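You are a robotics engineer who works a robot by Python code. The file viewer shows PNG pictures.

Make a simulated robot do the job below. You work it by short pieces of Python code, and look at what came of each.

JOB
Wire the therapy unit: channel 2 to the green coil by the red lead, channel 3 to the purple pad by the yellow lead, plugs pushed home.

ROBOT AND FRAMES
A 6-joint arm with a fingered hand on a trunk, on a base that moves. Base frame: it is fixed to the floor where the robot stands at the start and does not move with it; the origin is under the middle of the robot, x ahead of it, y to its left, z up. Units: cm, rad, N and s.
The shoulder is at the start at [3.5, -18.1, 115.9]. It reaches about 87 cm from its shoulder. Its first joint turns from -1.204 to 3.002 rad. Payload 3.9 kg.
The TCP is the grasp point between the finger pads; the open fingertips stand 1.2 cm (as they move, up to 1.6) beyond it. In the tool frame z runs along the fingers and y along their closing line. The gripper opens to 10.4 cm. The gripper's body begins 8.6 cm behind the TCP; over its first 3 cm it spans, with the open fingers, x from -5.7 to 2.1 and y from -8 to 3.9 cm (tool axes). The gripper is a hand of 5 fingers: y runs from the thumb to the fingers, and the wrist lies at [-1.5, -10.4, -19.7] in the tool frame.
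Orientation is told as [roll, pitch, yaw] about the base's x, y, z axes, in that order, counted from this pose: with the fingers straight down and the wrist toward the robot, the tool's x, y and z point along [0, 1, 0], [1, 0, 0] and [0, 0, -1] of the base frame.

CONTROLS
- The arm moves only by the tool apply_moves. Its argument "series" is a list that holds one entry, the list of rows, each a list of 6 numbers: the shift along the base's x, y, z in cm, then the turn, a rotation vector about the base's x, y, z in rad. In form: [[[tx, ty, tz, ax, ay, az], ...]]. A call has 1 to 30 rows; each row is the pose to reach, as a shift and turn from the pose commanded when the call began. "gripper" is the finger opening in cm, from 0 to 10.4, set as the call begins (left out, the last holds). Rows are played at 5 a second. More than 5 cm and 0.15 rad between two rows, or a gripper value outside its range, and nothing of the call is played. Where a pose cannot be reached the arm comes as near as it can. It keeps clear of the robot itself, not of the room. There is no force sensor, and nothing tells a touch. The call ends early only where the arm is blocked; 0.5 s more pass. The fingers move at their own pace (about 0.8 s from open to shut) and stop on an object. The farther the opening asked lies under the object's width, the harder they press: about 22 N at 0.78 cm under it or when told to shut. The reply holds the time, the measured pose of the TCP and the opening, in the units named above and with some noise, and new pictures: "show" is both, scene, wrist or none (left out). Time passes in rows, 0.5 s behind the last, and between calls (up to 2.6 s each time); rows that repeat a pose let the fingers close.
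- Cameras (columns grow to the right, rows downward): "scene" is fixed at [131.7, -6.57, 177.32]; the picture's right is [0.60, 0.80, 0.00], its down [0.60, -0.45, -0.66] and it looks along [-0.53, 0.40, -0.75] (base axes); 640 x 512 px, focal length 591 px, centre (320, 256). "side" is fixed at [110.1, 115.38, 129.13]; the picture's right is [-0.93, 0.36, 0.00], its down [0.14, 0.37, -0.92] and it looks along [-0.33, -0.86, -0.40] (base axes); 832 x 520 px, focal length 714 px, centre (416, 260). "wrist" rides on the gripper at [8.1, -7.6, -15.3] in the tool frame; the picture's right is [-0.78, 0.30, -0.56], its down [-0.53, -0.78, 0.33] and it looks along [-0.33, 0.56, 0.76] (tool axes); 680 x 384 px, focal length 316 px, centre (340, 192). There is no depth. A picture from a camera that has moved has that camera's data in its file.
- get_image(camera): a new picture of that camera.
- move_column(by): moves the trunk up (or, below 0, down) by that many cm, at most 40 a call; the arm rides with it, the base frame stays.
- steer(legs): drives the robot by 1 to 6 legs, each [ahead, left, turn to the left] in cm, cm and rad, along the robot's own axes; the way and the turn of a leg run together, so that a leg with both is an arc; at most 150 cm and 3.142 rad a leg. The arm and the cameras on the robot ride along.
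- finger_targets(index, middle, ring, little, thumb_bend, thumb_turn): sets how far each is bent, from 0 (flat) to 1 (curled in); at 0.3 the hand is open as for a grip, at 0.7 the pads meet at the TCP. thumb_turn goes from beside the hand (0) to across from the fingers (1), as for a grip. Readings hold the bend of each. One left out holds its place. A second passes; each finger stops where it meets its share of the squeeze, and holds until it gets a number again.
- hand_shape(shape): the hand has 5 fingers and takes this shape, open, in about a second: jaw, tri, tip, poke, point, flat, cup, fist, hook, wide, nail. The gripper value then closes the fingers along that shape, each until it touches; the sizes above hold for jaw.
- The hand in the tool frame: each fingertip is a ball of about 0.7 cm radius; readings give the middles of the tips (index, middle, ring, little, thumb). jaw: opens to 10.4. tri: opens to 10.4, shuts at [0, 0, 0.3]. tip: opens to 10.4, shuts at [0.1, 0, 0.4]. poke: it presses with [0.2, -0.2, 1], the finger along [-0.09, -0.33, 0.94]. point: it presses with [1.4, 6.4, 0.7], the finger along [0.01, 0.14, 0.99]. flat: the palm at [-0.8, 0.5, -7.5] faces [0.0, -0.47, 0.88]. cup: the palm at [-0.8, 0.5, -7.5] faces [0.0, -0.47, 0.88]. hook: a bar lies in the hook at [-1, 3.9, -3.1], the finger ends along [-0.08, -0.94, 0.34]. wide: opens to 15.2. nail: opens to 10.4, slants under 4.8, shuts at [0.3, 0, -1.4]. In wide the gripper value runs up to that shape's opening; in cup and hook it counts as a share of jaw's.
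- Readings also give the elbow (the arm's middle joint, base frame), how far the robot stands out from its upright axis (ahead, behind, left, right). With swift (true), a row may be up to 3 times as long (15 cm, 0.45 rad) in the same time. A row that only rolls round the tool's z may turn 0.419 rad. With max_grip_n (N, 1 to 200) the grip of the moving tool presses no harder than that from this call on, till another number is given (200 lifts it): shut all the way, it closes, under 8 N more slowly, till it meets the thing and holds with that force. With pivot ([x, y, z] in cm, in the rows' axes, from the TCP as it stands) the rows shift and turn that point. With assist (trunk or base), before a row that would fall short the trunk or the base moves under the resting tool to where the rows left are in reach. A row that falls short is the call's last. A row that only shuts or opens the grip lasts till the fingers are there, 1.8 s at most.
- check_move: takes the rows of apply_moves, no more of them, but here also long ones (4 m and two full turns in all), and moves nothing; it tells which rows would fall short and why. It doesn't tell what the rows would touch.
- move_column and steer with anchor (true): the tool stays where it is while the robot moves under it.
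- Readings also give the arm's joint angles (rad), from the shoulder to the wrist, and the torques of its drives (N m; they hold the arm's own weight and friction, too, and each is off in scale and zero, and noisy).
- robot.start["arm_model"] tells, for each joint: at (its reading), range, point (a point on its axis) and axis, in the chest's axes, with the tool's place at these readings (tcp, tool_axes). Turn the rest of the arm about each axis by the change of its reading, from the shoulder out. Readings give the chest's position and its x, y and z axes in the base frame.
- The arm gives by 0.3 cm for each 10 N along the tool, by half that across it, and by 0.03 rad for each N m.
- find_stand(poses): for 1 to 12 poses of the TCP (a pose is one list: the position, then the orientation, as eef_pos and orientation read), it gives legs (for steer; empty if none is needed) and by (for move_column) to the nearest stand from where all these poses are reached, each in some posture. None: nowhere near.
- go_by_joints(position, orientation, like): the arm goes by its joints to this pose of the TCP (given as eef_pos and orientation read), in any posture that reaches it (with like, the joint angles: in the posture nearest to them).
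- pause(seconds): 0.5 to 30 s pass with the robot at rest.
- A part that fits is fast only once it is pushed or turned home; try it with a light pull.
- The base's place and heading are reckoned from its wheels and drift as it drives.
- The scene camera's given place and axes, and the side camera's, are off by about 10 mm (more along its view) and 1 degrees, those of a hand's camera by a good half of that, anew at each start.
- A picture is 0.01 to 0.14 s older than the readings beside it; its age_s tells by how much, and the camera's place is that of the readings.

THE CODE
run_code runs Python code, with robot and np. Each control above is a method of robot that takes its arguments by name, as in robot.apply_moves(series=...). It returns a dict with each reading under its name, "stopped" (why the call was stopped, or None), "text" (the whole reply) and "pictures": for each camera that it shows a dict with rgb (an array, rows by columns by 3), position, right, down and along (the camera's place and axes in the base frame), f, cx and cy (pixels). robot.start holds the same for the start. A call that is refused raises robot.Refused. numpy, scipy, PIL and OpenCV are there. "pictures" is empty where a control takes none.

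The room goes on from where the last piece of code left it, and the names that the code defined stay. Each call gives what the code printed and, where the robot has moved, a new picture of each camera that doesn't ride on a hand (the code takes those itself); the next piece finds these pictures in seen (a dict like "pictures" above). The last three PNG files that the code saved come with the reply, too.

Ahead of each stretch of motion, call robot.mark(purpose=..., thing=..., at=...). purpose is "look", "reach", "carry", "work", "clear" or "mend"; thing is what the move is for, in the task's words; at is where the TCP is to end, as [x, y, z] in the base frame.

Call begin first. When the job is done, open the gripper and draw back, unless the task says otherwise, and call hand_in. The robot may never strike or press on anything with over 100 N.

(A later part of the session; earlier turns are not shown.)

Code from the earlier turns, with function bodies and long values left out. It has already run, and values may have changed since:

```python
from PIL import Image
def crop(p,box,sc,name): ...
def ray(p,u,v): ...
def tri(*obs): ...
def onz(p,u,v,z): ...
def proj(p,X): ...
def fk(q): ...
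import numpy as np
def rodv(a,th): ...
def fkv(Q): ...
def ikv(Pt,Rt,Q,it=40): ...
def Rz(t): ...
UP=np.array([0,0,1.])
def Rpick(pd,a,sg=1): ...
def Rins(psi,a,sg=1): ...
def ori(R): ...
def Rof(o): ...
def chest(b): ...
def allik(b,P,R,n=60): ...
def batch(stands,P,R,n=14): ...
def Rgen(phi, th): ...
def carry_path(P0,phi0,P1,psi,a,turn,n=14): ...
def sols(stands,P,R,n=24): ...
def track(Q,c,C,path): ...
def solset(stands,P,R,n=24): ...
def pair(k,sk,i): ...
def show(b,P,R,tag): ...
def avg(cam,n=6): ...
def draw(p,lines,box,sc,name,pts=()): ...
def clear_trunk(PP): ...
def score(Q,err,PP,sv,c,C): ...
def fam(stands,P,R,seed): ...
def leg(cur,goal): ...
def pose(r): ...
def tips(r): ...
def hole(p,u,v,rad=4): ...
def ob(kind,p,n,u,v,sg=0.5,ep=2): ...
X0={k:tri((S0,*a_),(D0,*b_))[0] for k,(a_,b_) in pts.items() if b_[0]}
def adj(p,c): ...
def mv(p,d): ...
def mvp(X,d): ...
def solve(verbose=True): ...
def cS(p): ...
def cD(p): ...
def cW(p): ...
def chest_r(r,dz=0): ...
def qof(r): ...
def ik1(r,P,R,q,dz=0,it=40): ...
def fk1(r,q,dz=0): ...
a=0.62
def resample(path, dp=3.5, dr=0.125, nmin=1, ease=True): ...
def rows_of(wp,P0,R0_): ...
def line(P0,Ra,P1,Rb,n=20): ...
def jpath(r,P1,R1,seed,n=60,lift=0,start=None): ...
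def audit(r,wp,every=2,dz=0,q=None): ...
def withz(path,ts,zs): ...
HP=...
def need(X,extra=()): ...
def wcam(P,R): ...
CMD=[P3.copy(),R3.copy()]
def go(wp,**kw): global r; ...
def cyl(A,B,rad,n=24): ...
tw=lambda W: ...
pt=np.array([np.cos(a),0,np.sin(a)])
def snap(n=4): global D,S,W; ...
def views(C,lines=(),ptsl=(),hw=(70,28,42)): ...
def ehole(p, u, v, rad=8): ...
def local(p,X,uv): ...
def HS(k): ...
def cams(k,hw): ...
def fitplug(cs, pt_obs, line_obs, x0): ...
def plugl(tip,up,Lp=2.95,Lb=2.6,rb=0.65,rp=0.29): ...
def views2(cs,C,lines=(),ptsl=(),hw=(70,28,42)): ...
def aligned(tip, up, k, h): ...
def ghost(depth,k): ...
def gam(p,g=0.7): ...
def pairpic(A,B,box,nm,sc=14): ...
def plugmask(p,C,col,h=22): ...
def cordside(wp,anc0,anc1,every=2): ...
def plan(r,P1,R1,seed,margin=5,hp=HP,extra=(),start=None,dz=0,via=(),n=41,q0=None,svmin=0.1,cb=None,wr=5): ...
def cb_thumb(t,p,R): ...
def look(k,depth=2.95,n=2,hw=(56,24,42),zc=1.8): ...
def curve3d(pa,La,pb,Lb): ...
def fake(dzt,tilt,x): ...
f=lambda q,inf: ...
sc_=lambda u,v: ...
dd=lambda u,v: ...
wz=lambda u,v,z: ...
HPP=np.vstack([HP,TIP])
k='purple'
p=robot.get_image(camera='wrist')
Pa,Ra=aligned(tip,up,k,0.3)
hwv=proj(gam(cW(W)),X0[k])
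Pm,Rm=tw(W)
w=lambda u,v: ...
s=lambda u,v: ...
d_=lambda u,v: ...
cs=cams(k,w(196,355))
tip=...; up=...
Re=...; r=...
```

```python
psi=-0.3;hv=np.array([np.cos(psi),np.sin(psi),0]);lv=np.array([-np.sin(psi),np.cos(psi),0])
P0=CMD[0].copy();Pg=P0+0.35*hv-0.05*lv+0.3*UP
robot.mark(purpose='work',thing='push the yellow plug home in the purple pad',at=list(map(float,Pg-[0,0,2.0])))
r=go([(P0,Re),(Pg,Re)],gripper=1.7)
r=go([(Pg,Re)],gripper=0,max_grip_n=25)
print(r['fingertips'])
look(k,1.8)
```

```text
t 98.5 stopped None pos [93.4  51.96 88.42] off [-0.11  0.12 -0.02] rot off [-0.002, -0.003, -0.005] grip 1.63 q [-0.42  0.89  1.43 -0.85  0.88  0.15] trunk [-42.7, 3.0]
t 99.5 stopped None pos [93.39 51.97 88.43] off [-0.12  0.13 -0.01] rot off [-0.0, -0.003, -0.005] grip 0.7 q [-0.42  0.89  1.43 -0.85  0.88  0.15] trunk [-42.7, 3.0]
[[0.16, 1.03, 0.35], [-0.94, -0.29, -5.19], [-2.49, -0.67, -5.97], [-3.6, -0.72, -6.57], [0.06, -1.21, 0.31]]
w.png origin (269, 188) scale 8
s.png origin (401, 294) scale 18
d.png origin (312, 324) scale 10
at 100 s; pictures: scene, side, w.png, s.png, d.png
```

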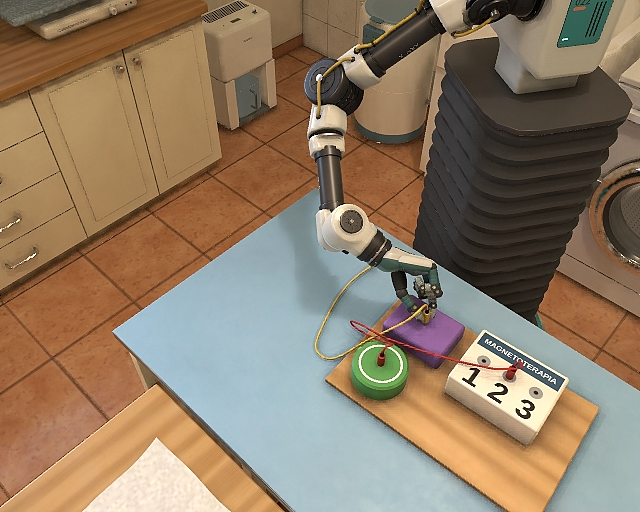

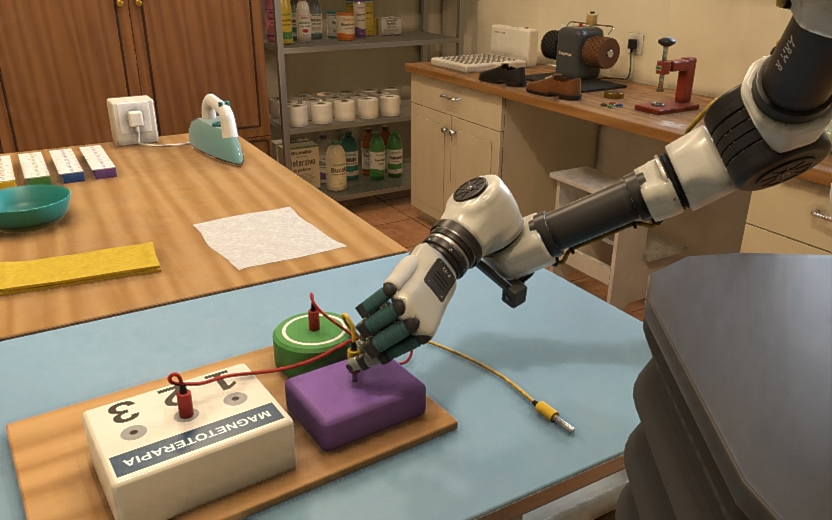

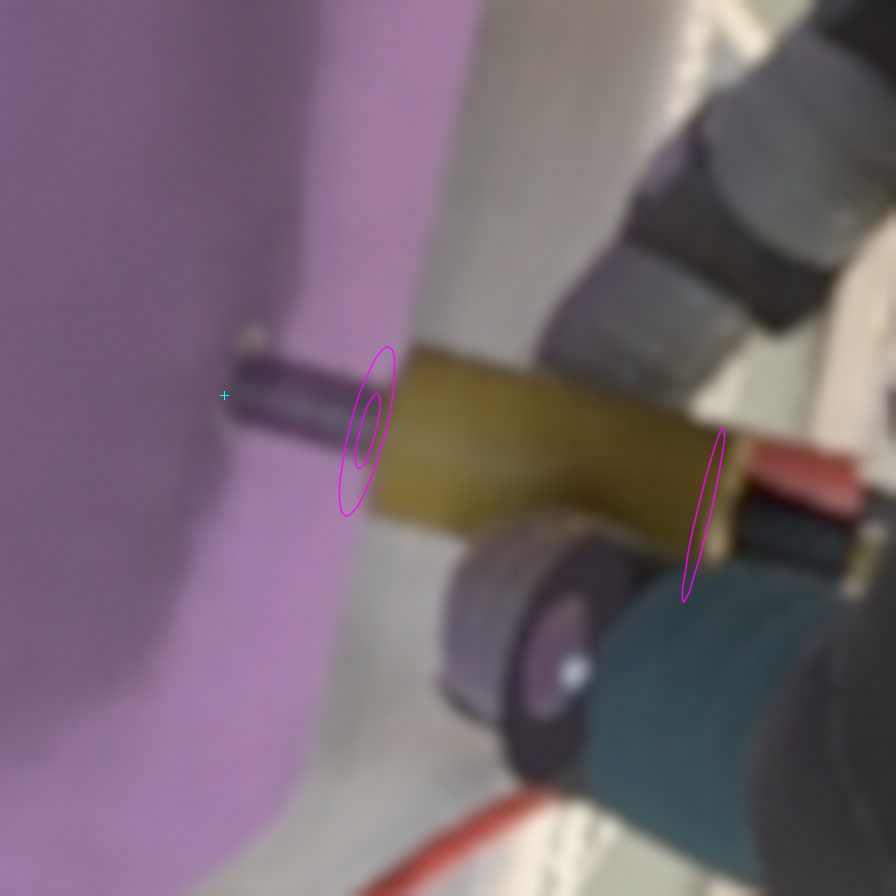

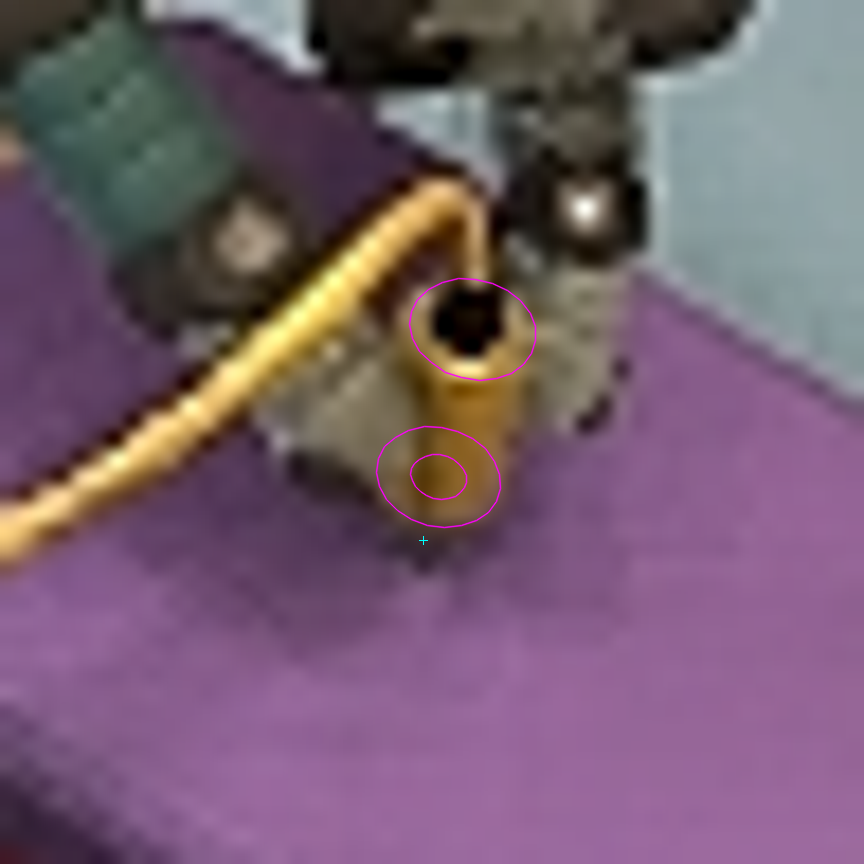

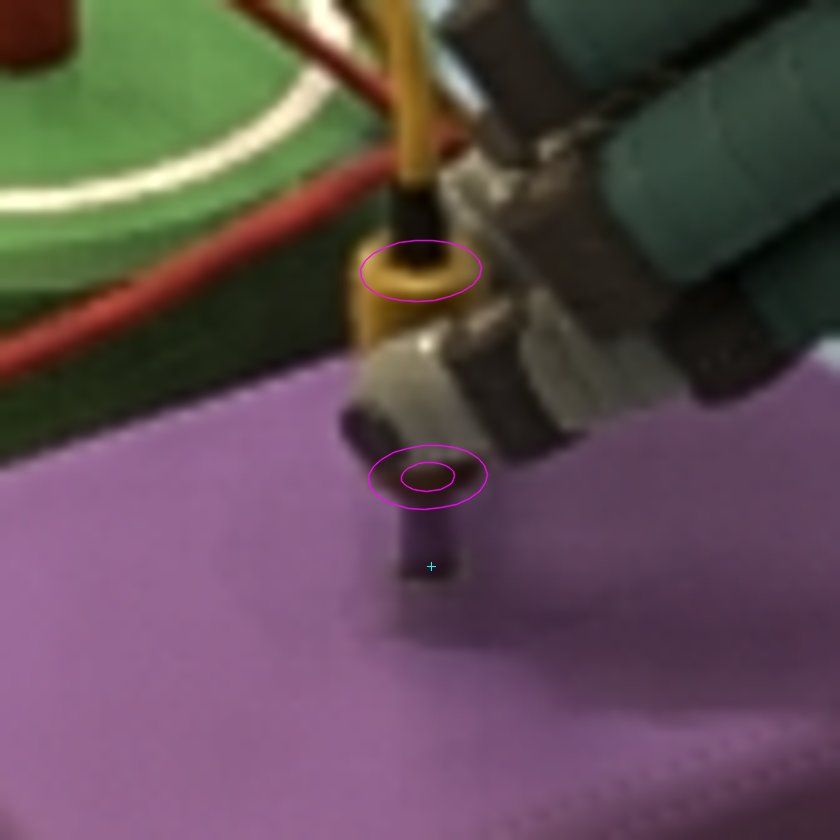

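```python
t0=np.array(r['joint torques'])
r=go([(Pg-UP*z,Re) for z in (0.3,0.6,0.9,1.2,1.5,1.8,2.0,2.2)])
print(np.array(r['joint torques'])-t0, r['fingertips'])
look(k)
```

```text
t 101.5 stopped None pos [93.46 51.95 86.96] off [-0.05  0.11  0.72] rot off [0.001, -0.011, -0.004] grip 0.66 q [-0.37  0.83  1.36 -0.89  0.93  0.13] trunk [-42.7, 3.0]
[-3.24 -2.29  0.02 -4.67 -1.8  -0.92  0.22] [[0.16, 1.03, 0.35], [-0.92, -0.23, -5.9], [-2.47, -0.53, -6.61], [-3.74, -0.59, -6.99], [-0.13, -1.16, 0.27]]
w.png origin (294, 194) scale 8
s.png origin (401, 294) scale 18
d.png origin (312, 324) scale 10
at 102 s; pictures: scene, side, w.png, s.png, d.png
```

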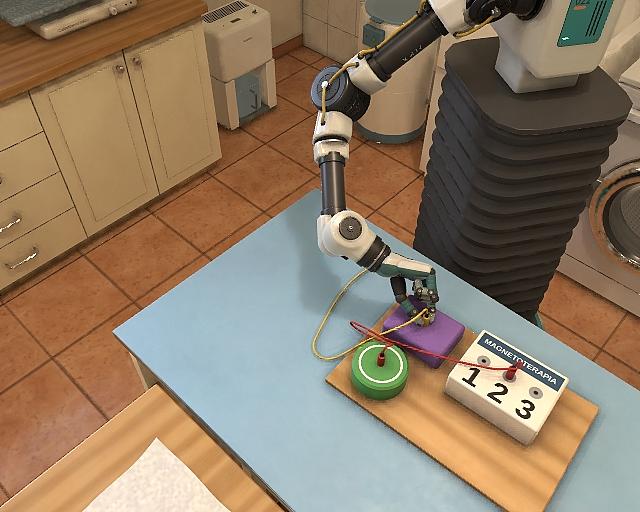

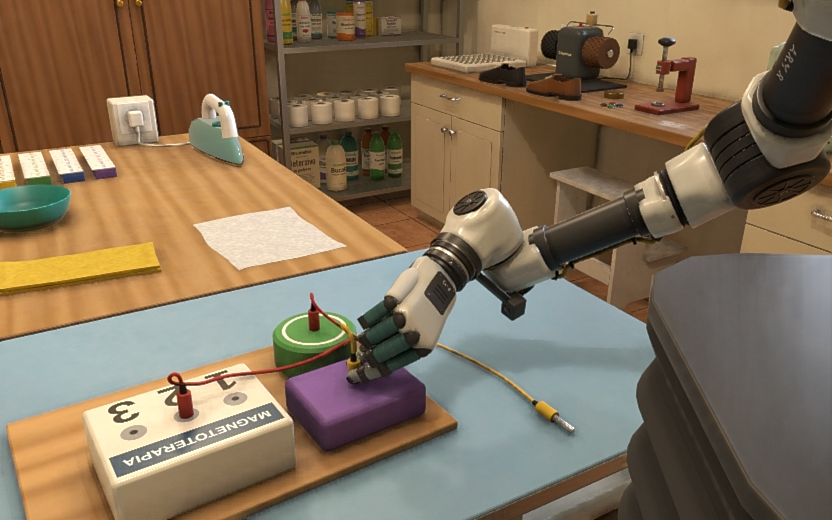

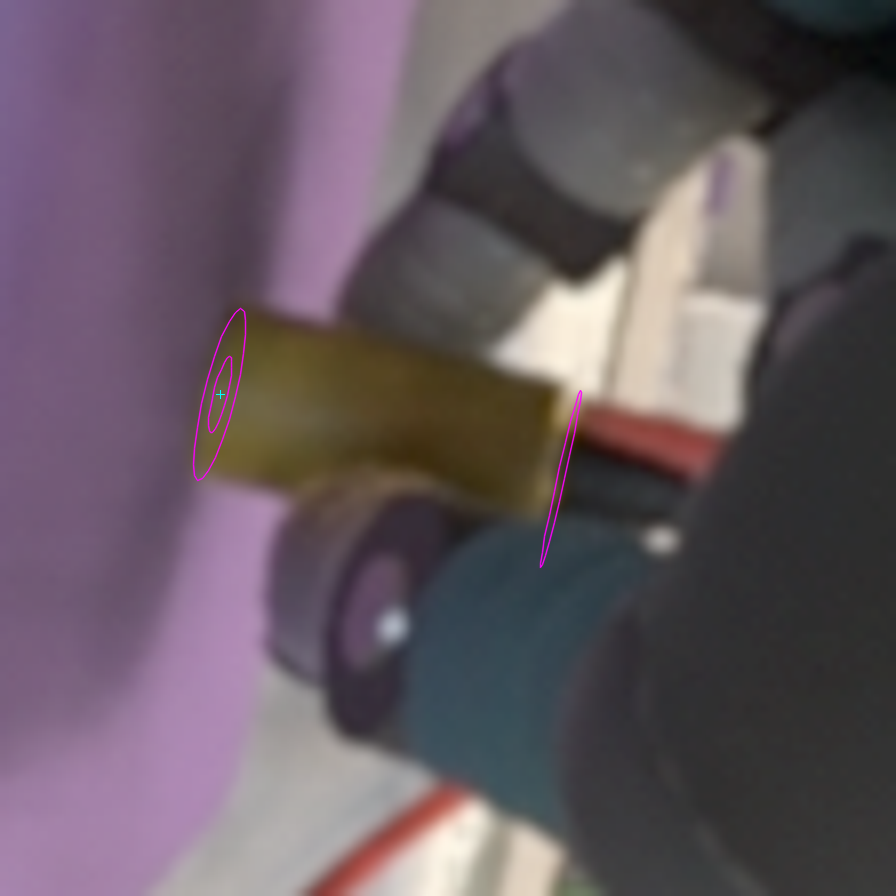

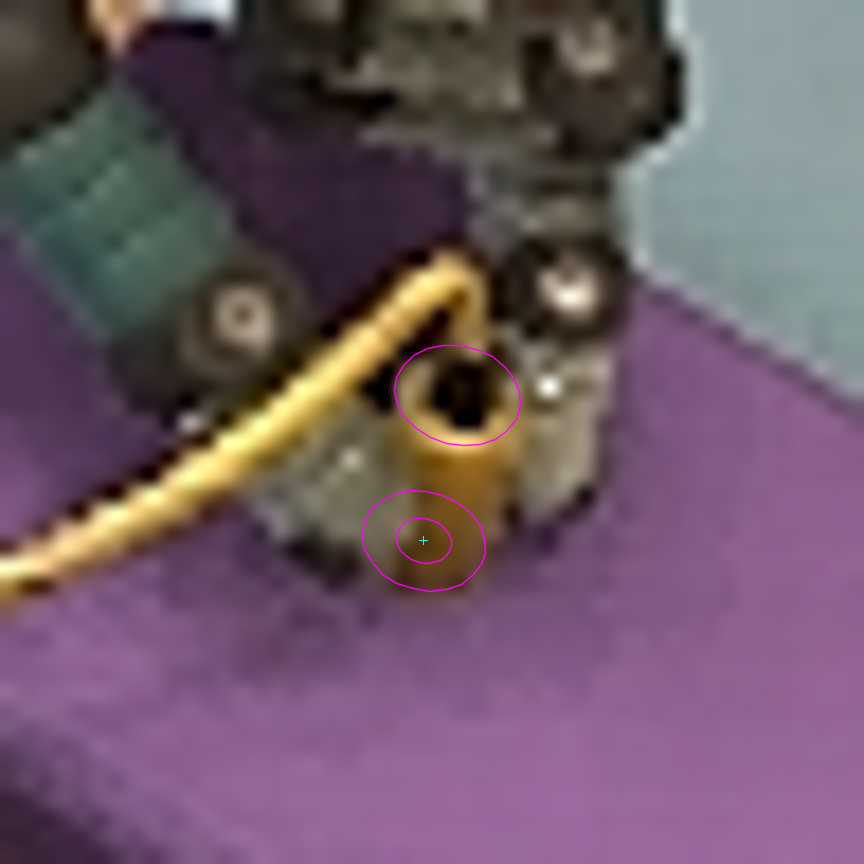

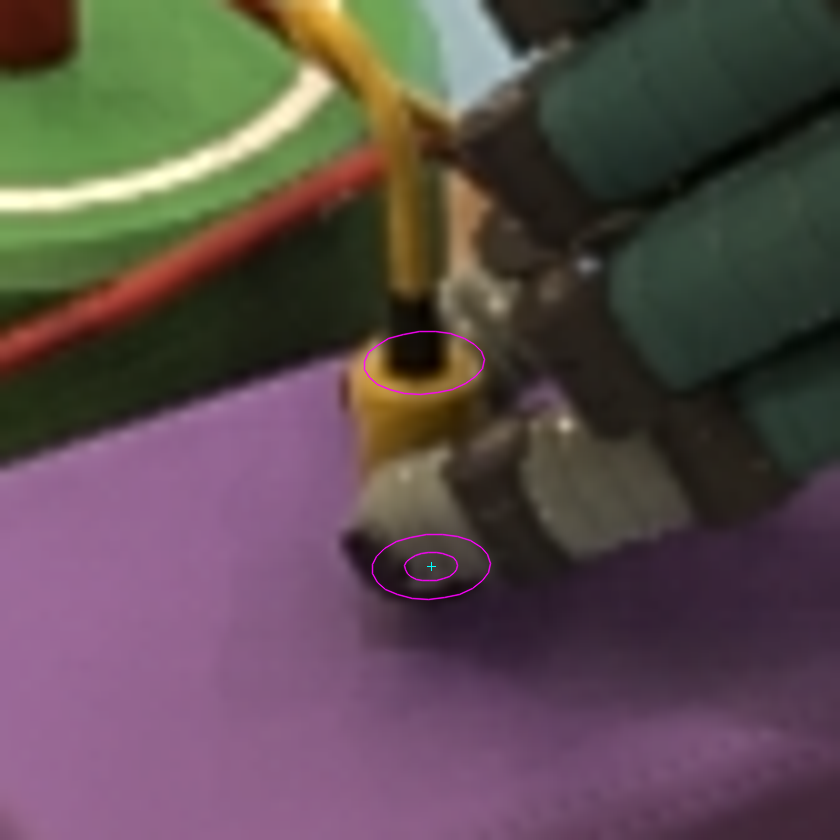

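```python
Pd=CMD[0].copy()
robot.mark(purpose='work',thing='light pull on the yellow plug in the purple pad',at=list(map(float,Pd+UP*1.25)))
r=go([(Pd+UP*z,Re) for z in (0.4,0.75,1.0,1.25)],gripper=0.5,max_grip_n=6)
print(np.array(r['joint torques'])-t0, r['fingertips'])
look(k)
```

```text
t 102.7 stopped None pos [93.52 51.8  87.27] off [ 0.01 -0.04 -0.22] rot off [-0.001, 0.001, -0.005] grip 0.83 q [-0.39  0.86  1.39 -0.88  0.91  0.14] trunk [-42.7, 3.0]
[ 0.82  1.87  0.12  0.86  0.76 -0.13 -0.1 ] [[0.1, 1.07, 0.38], [-0.92, -0.23, -5.9], [-2.46, -0.48, -6.56], [-3.74, -0.59, -6.99], [0.23, -1.25, 0.29]]
w.png origin (288, 191) scale 8
s.png origin (401, 294) scale 18
d.png origin (312, 324) scale 10
at 103 s; pictures: scene, side, w.png, s.png, d.png
```

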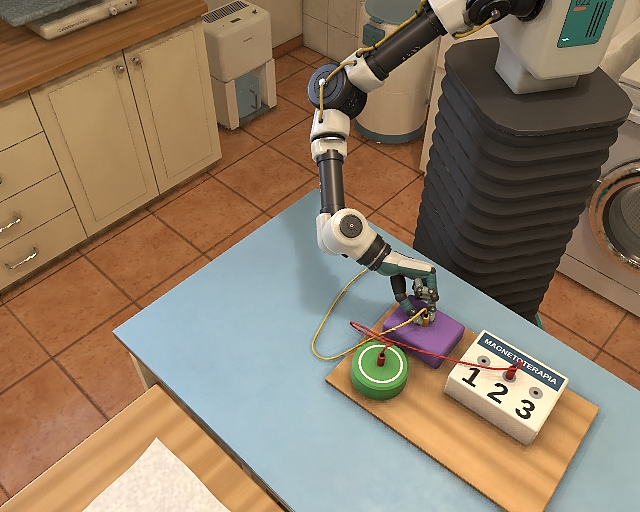

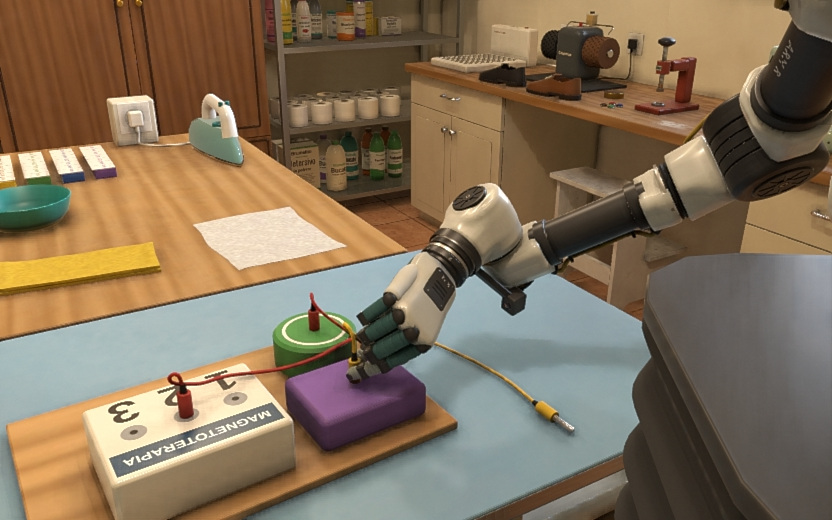

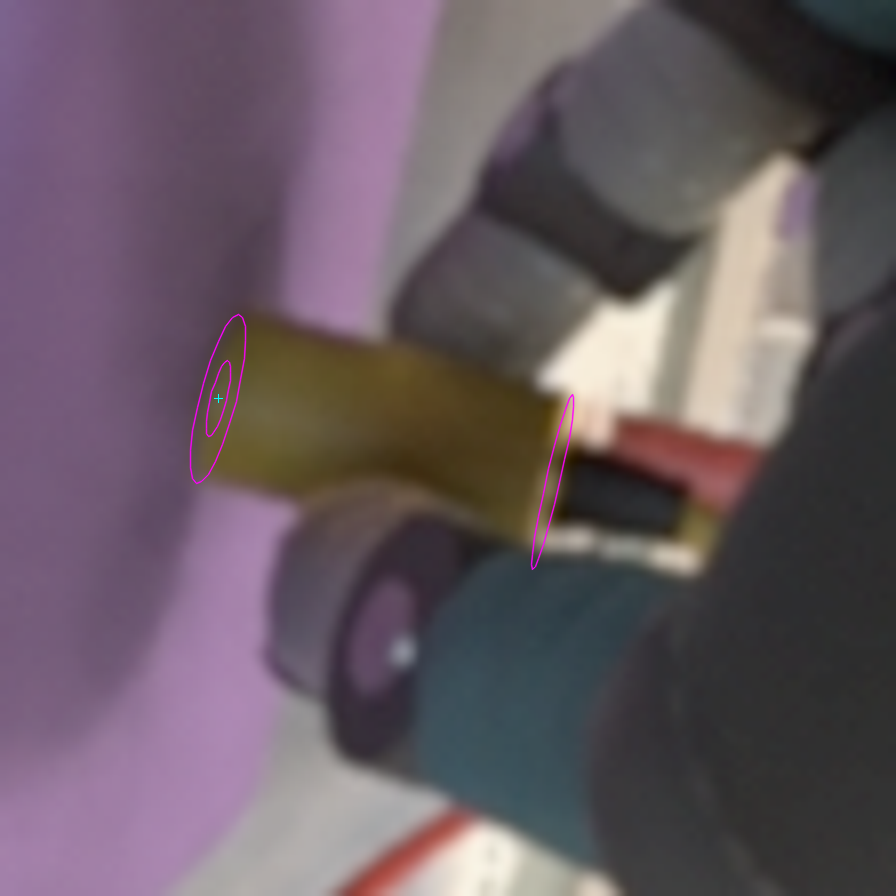

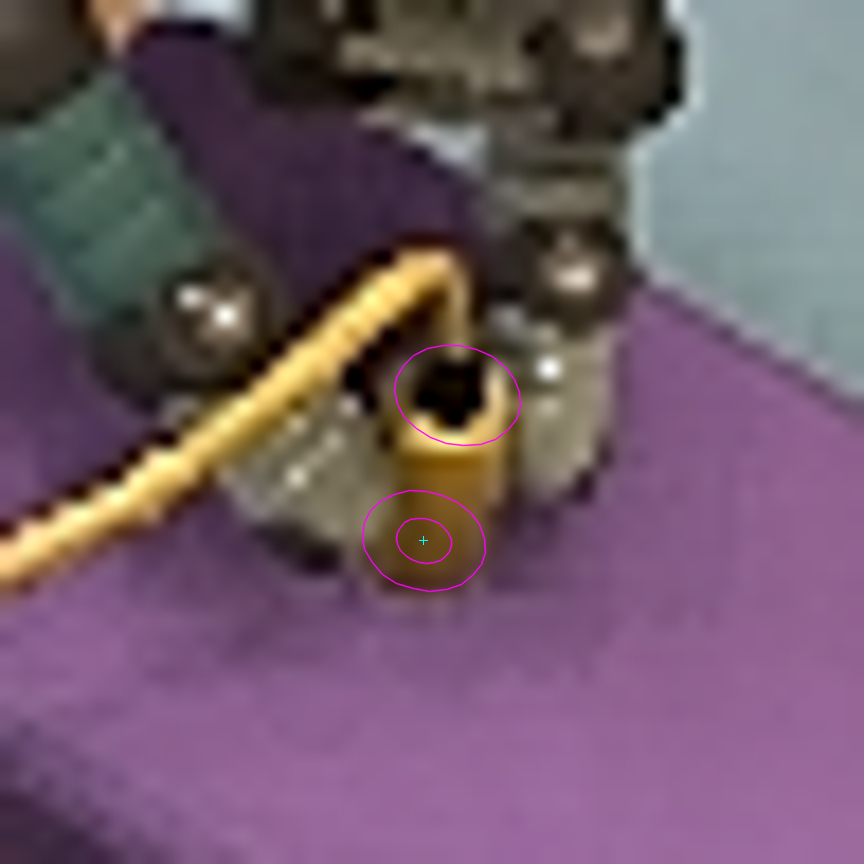

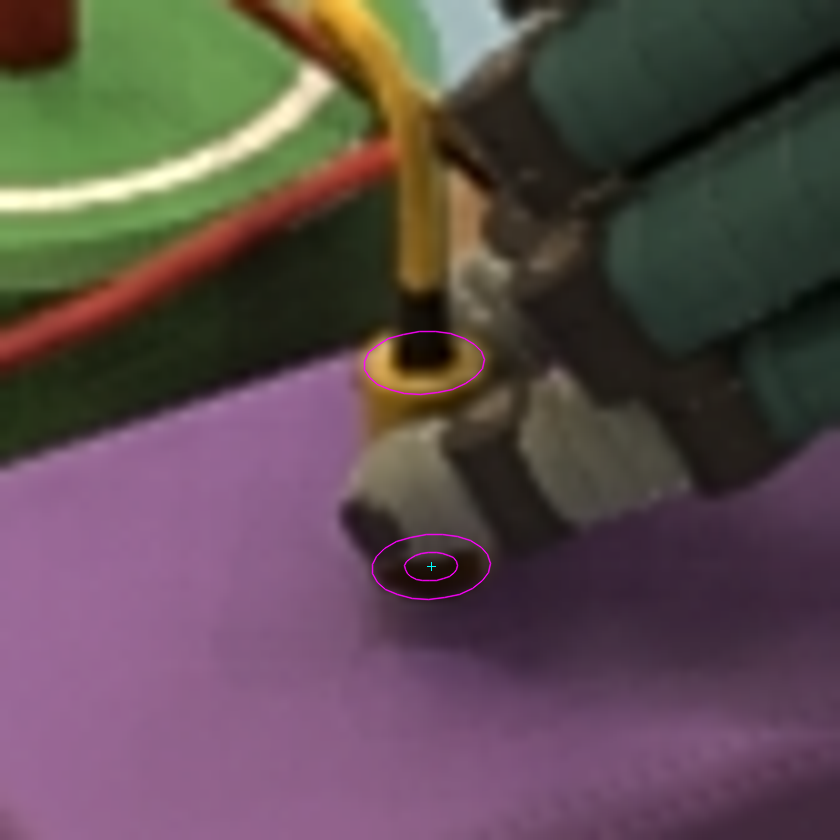

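```python
print(HP,HPP)
snap(6)
cs=(gam(cW(W)),local(cS(S),X0['purple'],HS('purple')[0]),local(cD(D),X0['purple'],HS('purple')[1]))
C=np.array([72.8,59.8,80.7])
for p,h,nm in zip(cs[1:],(28,42),('s.png','d.png')):
    u,v=proj(p,C);sc=int(round(420/h));box=(int(u-h),int(v-h),int(u-h)+2*h,int(v-h)+2*h)
    draw(p,[],box,sc,nm,[[73.3,57.2,80.65],[72.3,62.4,80.6]]);print(nm,box,sc)
draw(cs[1],[],(290,230,560,430),4,'w.png')
```

```text
[[  0.    0.    1.1]
 [  0.    3.    1. ]
 [  0.   -3.    1. ]
 [ -4.5   3.   -3.2]
 [ -4.5  -1.   -3.2]
 [ 10.1  -7.6 -15.3]
 [  8.1  -7.6 -13. ]
 [  2.4   3.   -8. ]
 [  2.   -6.   -8. ]
 [ -5.8   2.   -8. ]] [[  0.     0.     1.1 ]
 [  0.     3.     1.  ]
 [  0.    -3.     1.  ]
 [ -4.5    3.    -3.2 ]
 [ -4.5   -1.    -3.2 ]
 [ 10.1   -7.6  -15.3 ]
 [  8.1   -7.6  -13.  ]
 [  2.4    3.    -8.  ]
 [  2.    -6.    -8.  ]
 [ -5.8    2.    -8.  ]
 [  3.35  -0.17   2.95]]
s.png (353, 228, 409, 284) 15
d.png (512, 375, 596, 459) 10
at 103 s; pictures: s.png, d.png, w.png
```

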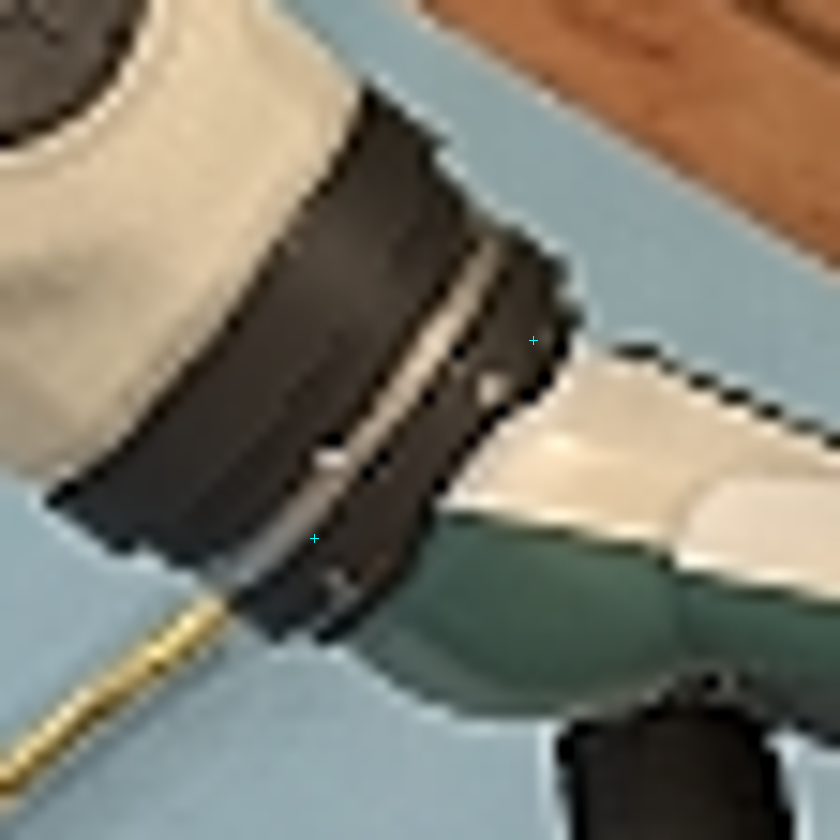

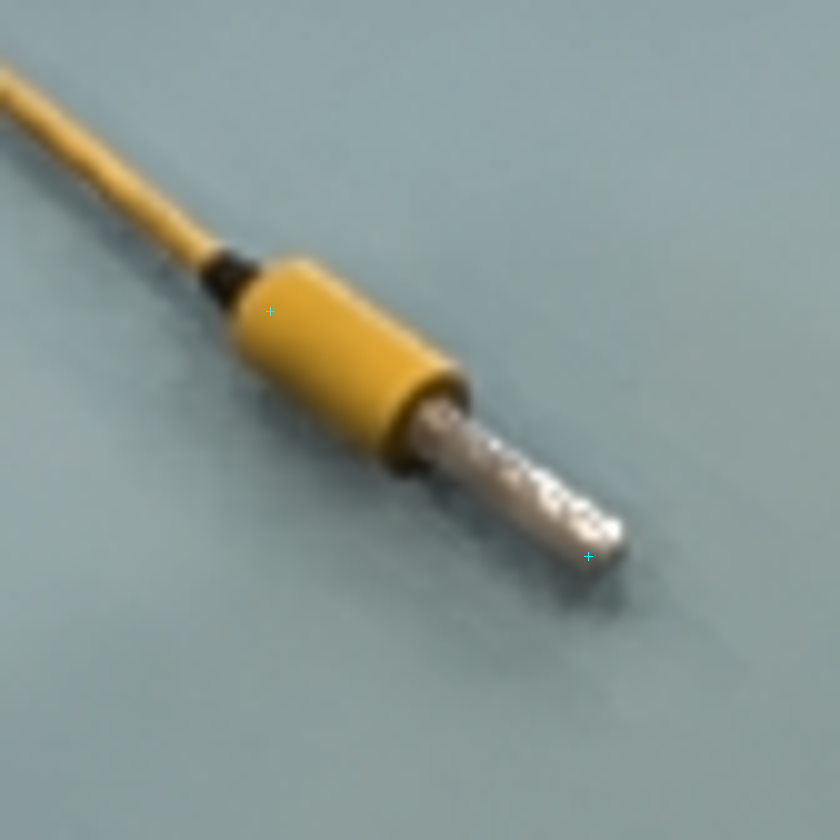

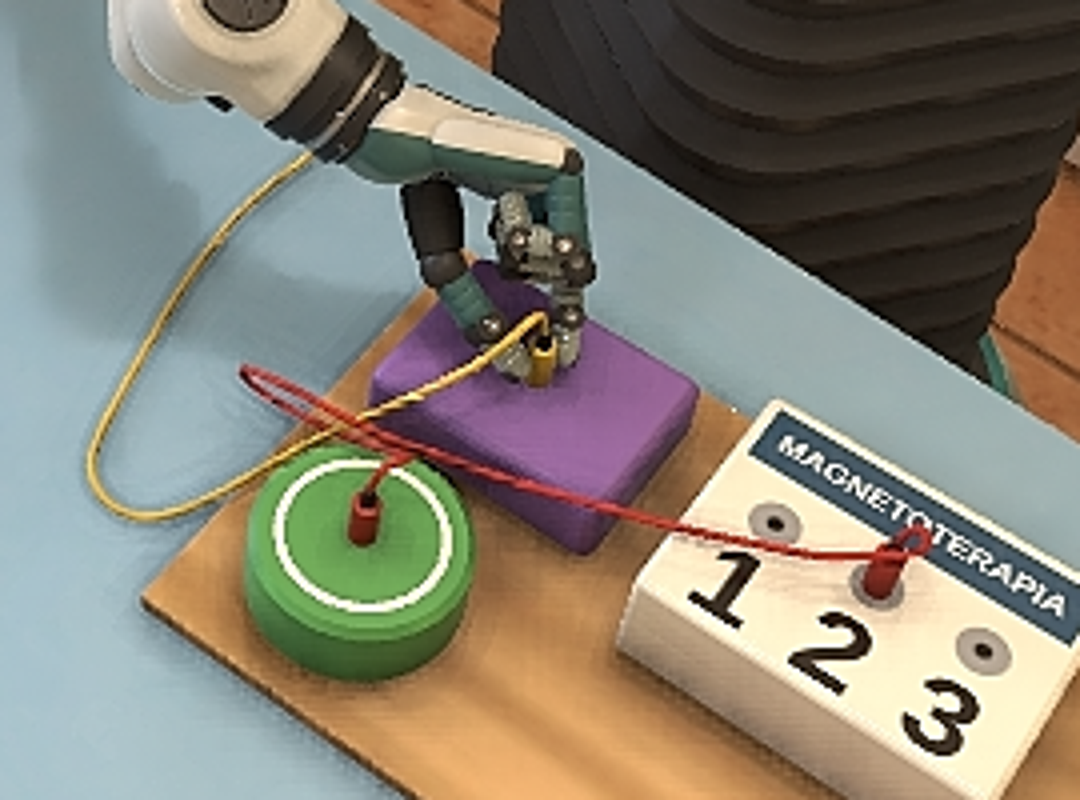

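```python
pD=cs[2];d_=lambda u,v:(512+u/10,375+v/10)
Rr=onz(pD,*d_(272,305),80.7);Ff=onz(pD,*d_(426,423),80.68);Tt=onz(pD,*d_(595,543),80.65)
print(Rr,Ff,Tt,np.linalg.norm(Ff-Rr),np.linalg.norm(Tt-Ff),np.arctan2(*(Tt-Rr)[1::-1]))
Image.fromarray(gam(W)['rgb']).resize((1360,768),Image.BICUBIC).save('w.png')
draw(cs[2],[],(270,270,480,420),5,'d.png')
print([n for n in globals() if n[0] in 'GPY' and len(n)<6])
```

```text
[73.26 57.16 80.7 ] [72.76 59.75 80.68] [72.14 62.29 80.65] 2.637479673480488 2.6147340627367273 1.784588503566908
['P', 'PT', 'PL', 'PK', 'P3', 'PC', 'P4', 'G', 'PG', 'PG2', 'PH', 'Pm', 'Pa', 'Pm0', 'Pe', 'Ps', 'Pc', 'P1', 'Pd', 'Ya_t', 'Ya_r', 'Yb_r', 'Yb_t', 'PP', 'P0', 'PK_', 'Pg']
at 103 s; pictures: w.png, d.png
```

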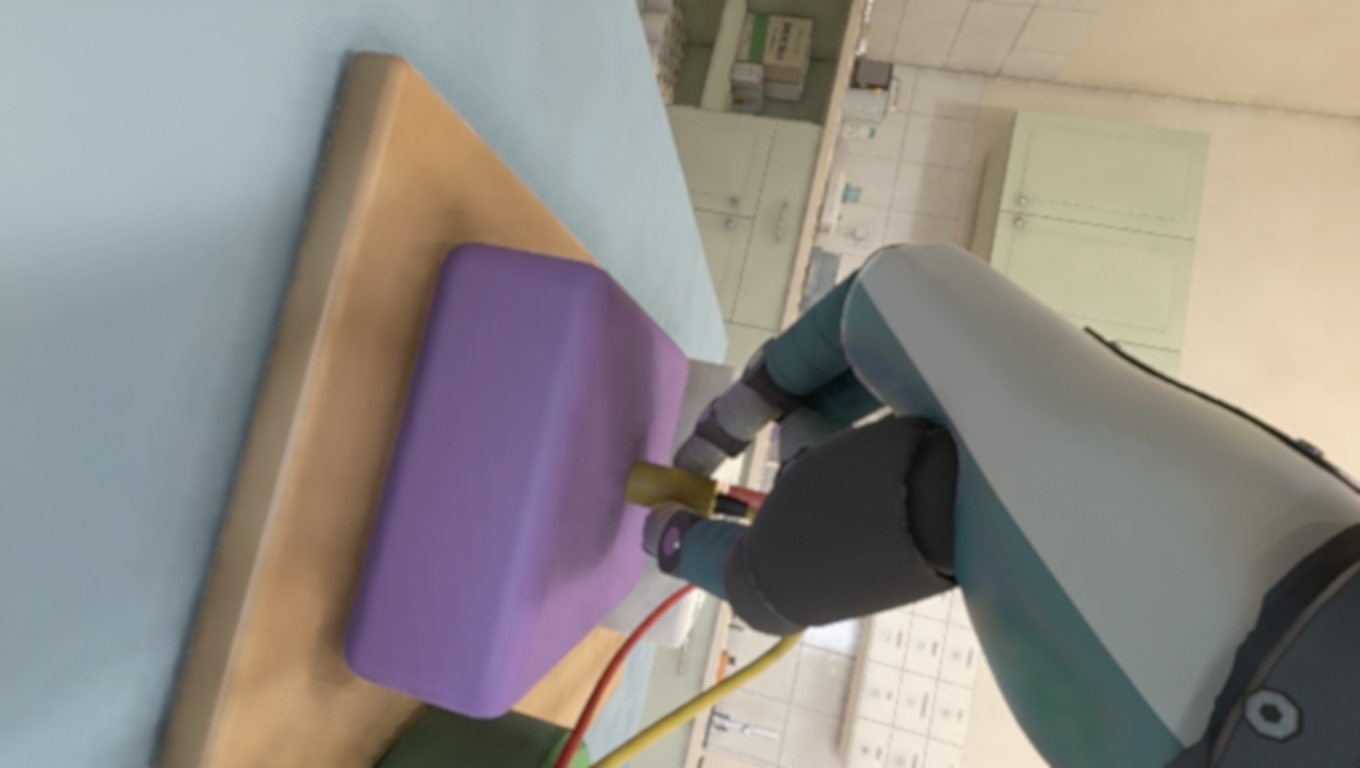

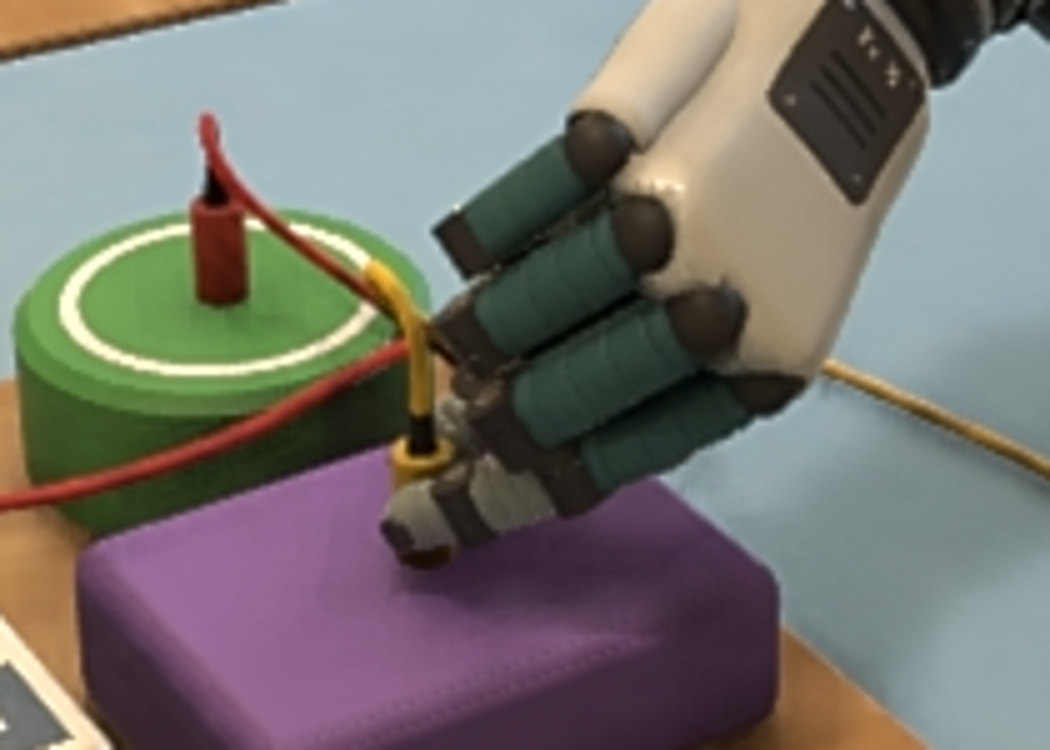

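```python
phi=1.785;dv=np.array([np.cos(phi),np.sin(phi),0]);RP=Rgen(phi,a)
G=Ff-1.45*dv;G[2]=80.68
PP=G-RP@[0.05,-0.05,0.35];print(PP);PP[2]=80.8
PHv=PP+UP*3.5
Pb=CMD[0]-3*hv+1.6*UP
ext=[((93.64,51.8),1.0,91.5)]
q_b,_=ik1(r,Pb,Re,qof(r))
path=plan(r,PHv,RP,[-0.56,0.94,1.16,-1.0,1.22,1.73],margin=4,start=(Pb,Re),q0=q_b,extra=[((84,45),3,88)])
seg=[(CMD[0]-0.9*hv+0.35*UP,Re),(CMD[0]-2.0*hv+0.9*UP,Re)]
wp=[(CMD[0]-0.25*UP,Re),(CMD[0]-0.25*UP,Re)]+seg+[(Pb,Re)]+resample(path,3.0,0.125)
audit(r,wp)
print(len(wp),robot.check_move(series=[rows_of(wp,*CMD)])['text'][-300:])
```

```text
[73.17 58.1  80.94]
goal [-0.72  1.08  1.3  -0.81  1.12  1.72] {'err': 0.0, 'lim': 0.43, 'sv': 0.17, 'trunk': 20.8, 'elb': [48.54, 60.06, 118.75]}
min clearance [3.01 4.74 5.29 4.67 4.33 5.38 6.65 6.68 6.49 5.01 2.6 ]
0 [93.51 51.84 87.24] q [-0.37  0.84  1.36 -0.89  0.93  0.14] dq 0.03 err 0.00 sv 0.29 trunk 15.3 elbz 111 camz 90
2 [92.65 52.1  87.84] q [-0.43  0.88  1.41 -0.83  0.9   0.11] dq 0.06 err 0.00 sv 0.27 trunk 16.2 elbz 112 camz 90
4 [90.64 52.73 89.09] q [-0.57  0.98  1.51 -0.67  0.82  0.03] dq 0.09 err 0.00 sv 0.21 trunk 18.5 elbz 115 camz 91
6 [90.21 53.03 91.01] q [-0.6   1.09  1.54 -0.65  0.87  0.2 ] dq 0.11 err 0.00 sv 0.15 trunk 20.6 elbz 118 camz 95
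8 [88.72 53.74 92.06] q [-0.62  1.19  1.54 -0.62  0.93  0.45] dq 0.12 err 0.00 sv 0.10 trunk 22.3 elbz 121 camz 98
10 [86.61 54.23 91.4 ] q [-0.64  1.2   1.51 -0.62  0.98  0.67] dq 0.11 err 0.00 sv 0.10 trunk 22.5 elbz 121 camz 100
12 [84.23 54.81 90.29] q [-0.65  1.19  1.47 -0.65  1.03  0.89] dq 0.11 err 0.00 sv 0.11 trunk 22.5 elbz 121 camz 101
14 [81.73 55.56 89.75] q [-0.68  1.21  1.45 -0.68  1.07  1.12] dq 0.11 err 0.00 sv 0.10 trunk 22.8 elbz 122 camz 103
16 [79.21 56.33 89.38] q [-0.71  1.22  1.42 -0.69  1.11  1.33] dq 0.10 err 0.00 sv 0.10 trunk 23.0 elbz 122 camz 104
18 [76.52 57.01 88.02] q [-0.73  1.18  1.37 -0.72  1.13  1.52] dq 0.10 err 0.00 sv 0.12 trunk 22.5 elbz 121 camz 104
20 [73.8  57.83 85.11] q [-0.73  1.1   1.31 -0.79  1.13  1.68] dq 0.07 err 0.00 sv 0.16 trunk 21.1 elbz 119 camz 102
21 [73.17 58.1  84.3 ] q [-0.72  1.08  1.3  -0.81  1.12  1.72] dq 0.03 err 0.00 sv 0.17 trunk 20.8 elbz 119 camz 101
22 every row is in reach
fingertips at the last pose, as now bent (base frame): [[74.2, 58.6, 84.1], [73.9, 54.0, 88.6], [74.0, 52.3, 88.3], [74.1, 51.1, 87.9], [71.8, 58.2, 84.2]]
at 103 s; pictures: scene, side
```

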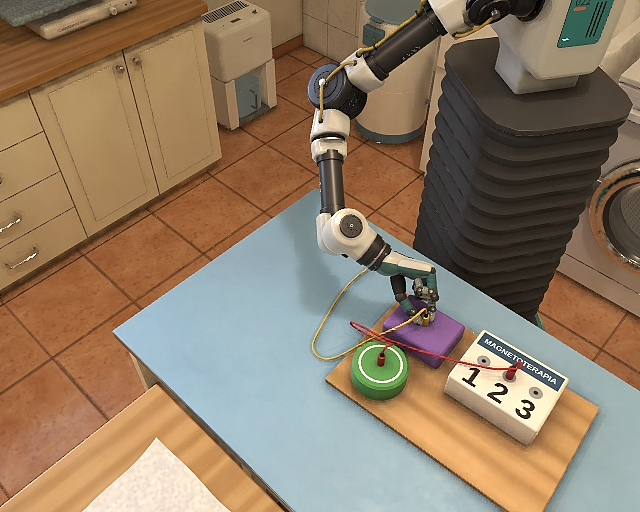

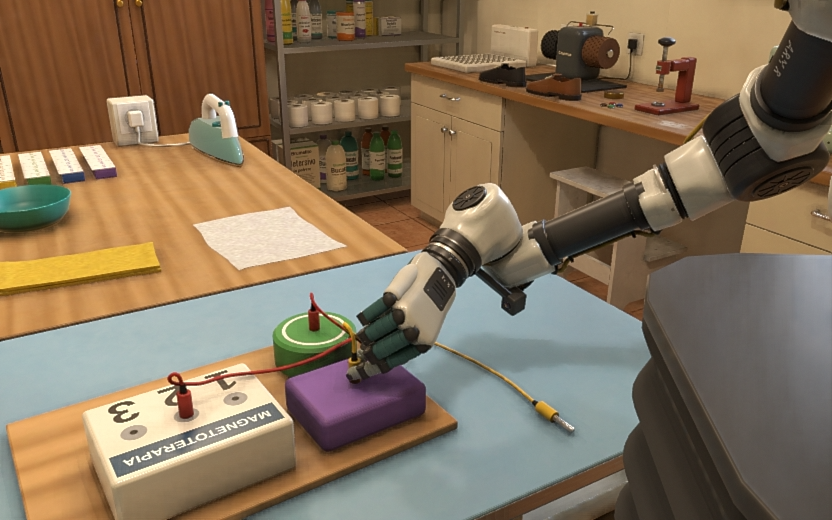

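```python
hand=np.vstack([HP,[[-0.9,-0.2,-5.9],[-2.5,-0.5,-6.6],[-3.7,-0.6,-7],[-1.1,2,-2],[-2.8,2,-2.5],[-4.3,2,-3.8],[-1.1,-0.5,-3],[-2.8,-0.5,-3.5],[-4.3,-0.5,-4.5],[0,-4,-3],[0,-5.5,-6]]])
cordY=np.array([(93.64,51.8,88),(93.6,51.8,89),(93.8,51.3,91),(94,49.5,92.3),(93.5,47,90.5),(92,44.5,87),(90,45,86.5),(86,45,86.5),(83,45,86.5)])
dm=[np.linalg.norm((P+hand@R.T)[:,None]-cordY[None],axis=-1).min() for P,R in wp]
print(np.round(dm,1))
if min(dm[4:])>1.8:
    robot.mark(purpose='clear',thing='yellow plug in the purple pad',at=list(map(float,Pb)))
    r=go(wp[:5],gripper=2.6,max_grip_n=25)
    robot.mark(purpose='reach',thing='the other plug of the yellow lead',at=list(map(float,PHv)))
    r=go(wp[5:])
    snap(4)
    cs=(gam(cW(W)),local(cS(S),X0['purple'],HS('purple')[0]),local(cD(D),X0['purple'],HS('purple')[1]))
    views2(cs,G,plugl(Ff+2.95*dv,-dv),[G],(70,28,42))
```

```text
[1.5 1.5 0.8 1.3 2.3 2.4 3.1 4.1 5.1 6.1 6.8 7.1 7.1 7.4 8.  7.8 7.8 8.  7.7 6.8 6.9 7.4]
t 104.3 stopped None pos [90.48 52.73 89.22] off [-0.16  0.    0.13] rot off [-0.001, 0.001, -0.003] grip 2.79 q [-0.6   1.    1.54 -0.64  0.79  0.01] trunk [-42.7, 3.0]
t 108.2 stopped None pos [72.99 58.16 84.33] off [-0.18  0.06  0.03] rot off [-0.002, 0.002, 0.001] grip 2.79 q [-0.76  1.1   1.33 -0.79  1.09  1.71] trunk [-42.7, 3.0]
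w.png origin (273, 199) scale 6
s.png origin (349, 232) scale 15
d.png origin (503, 368) scale 10
at 108 s; pictures: scene, side, w.png, s.png, d.png
```

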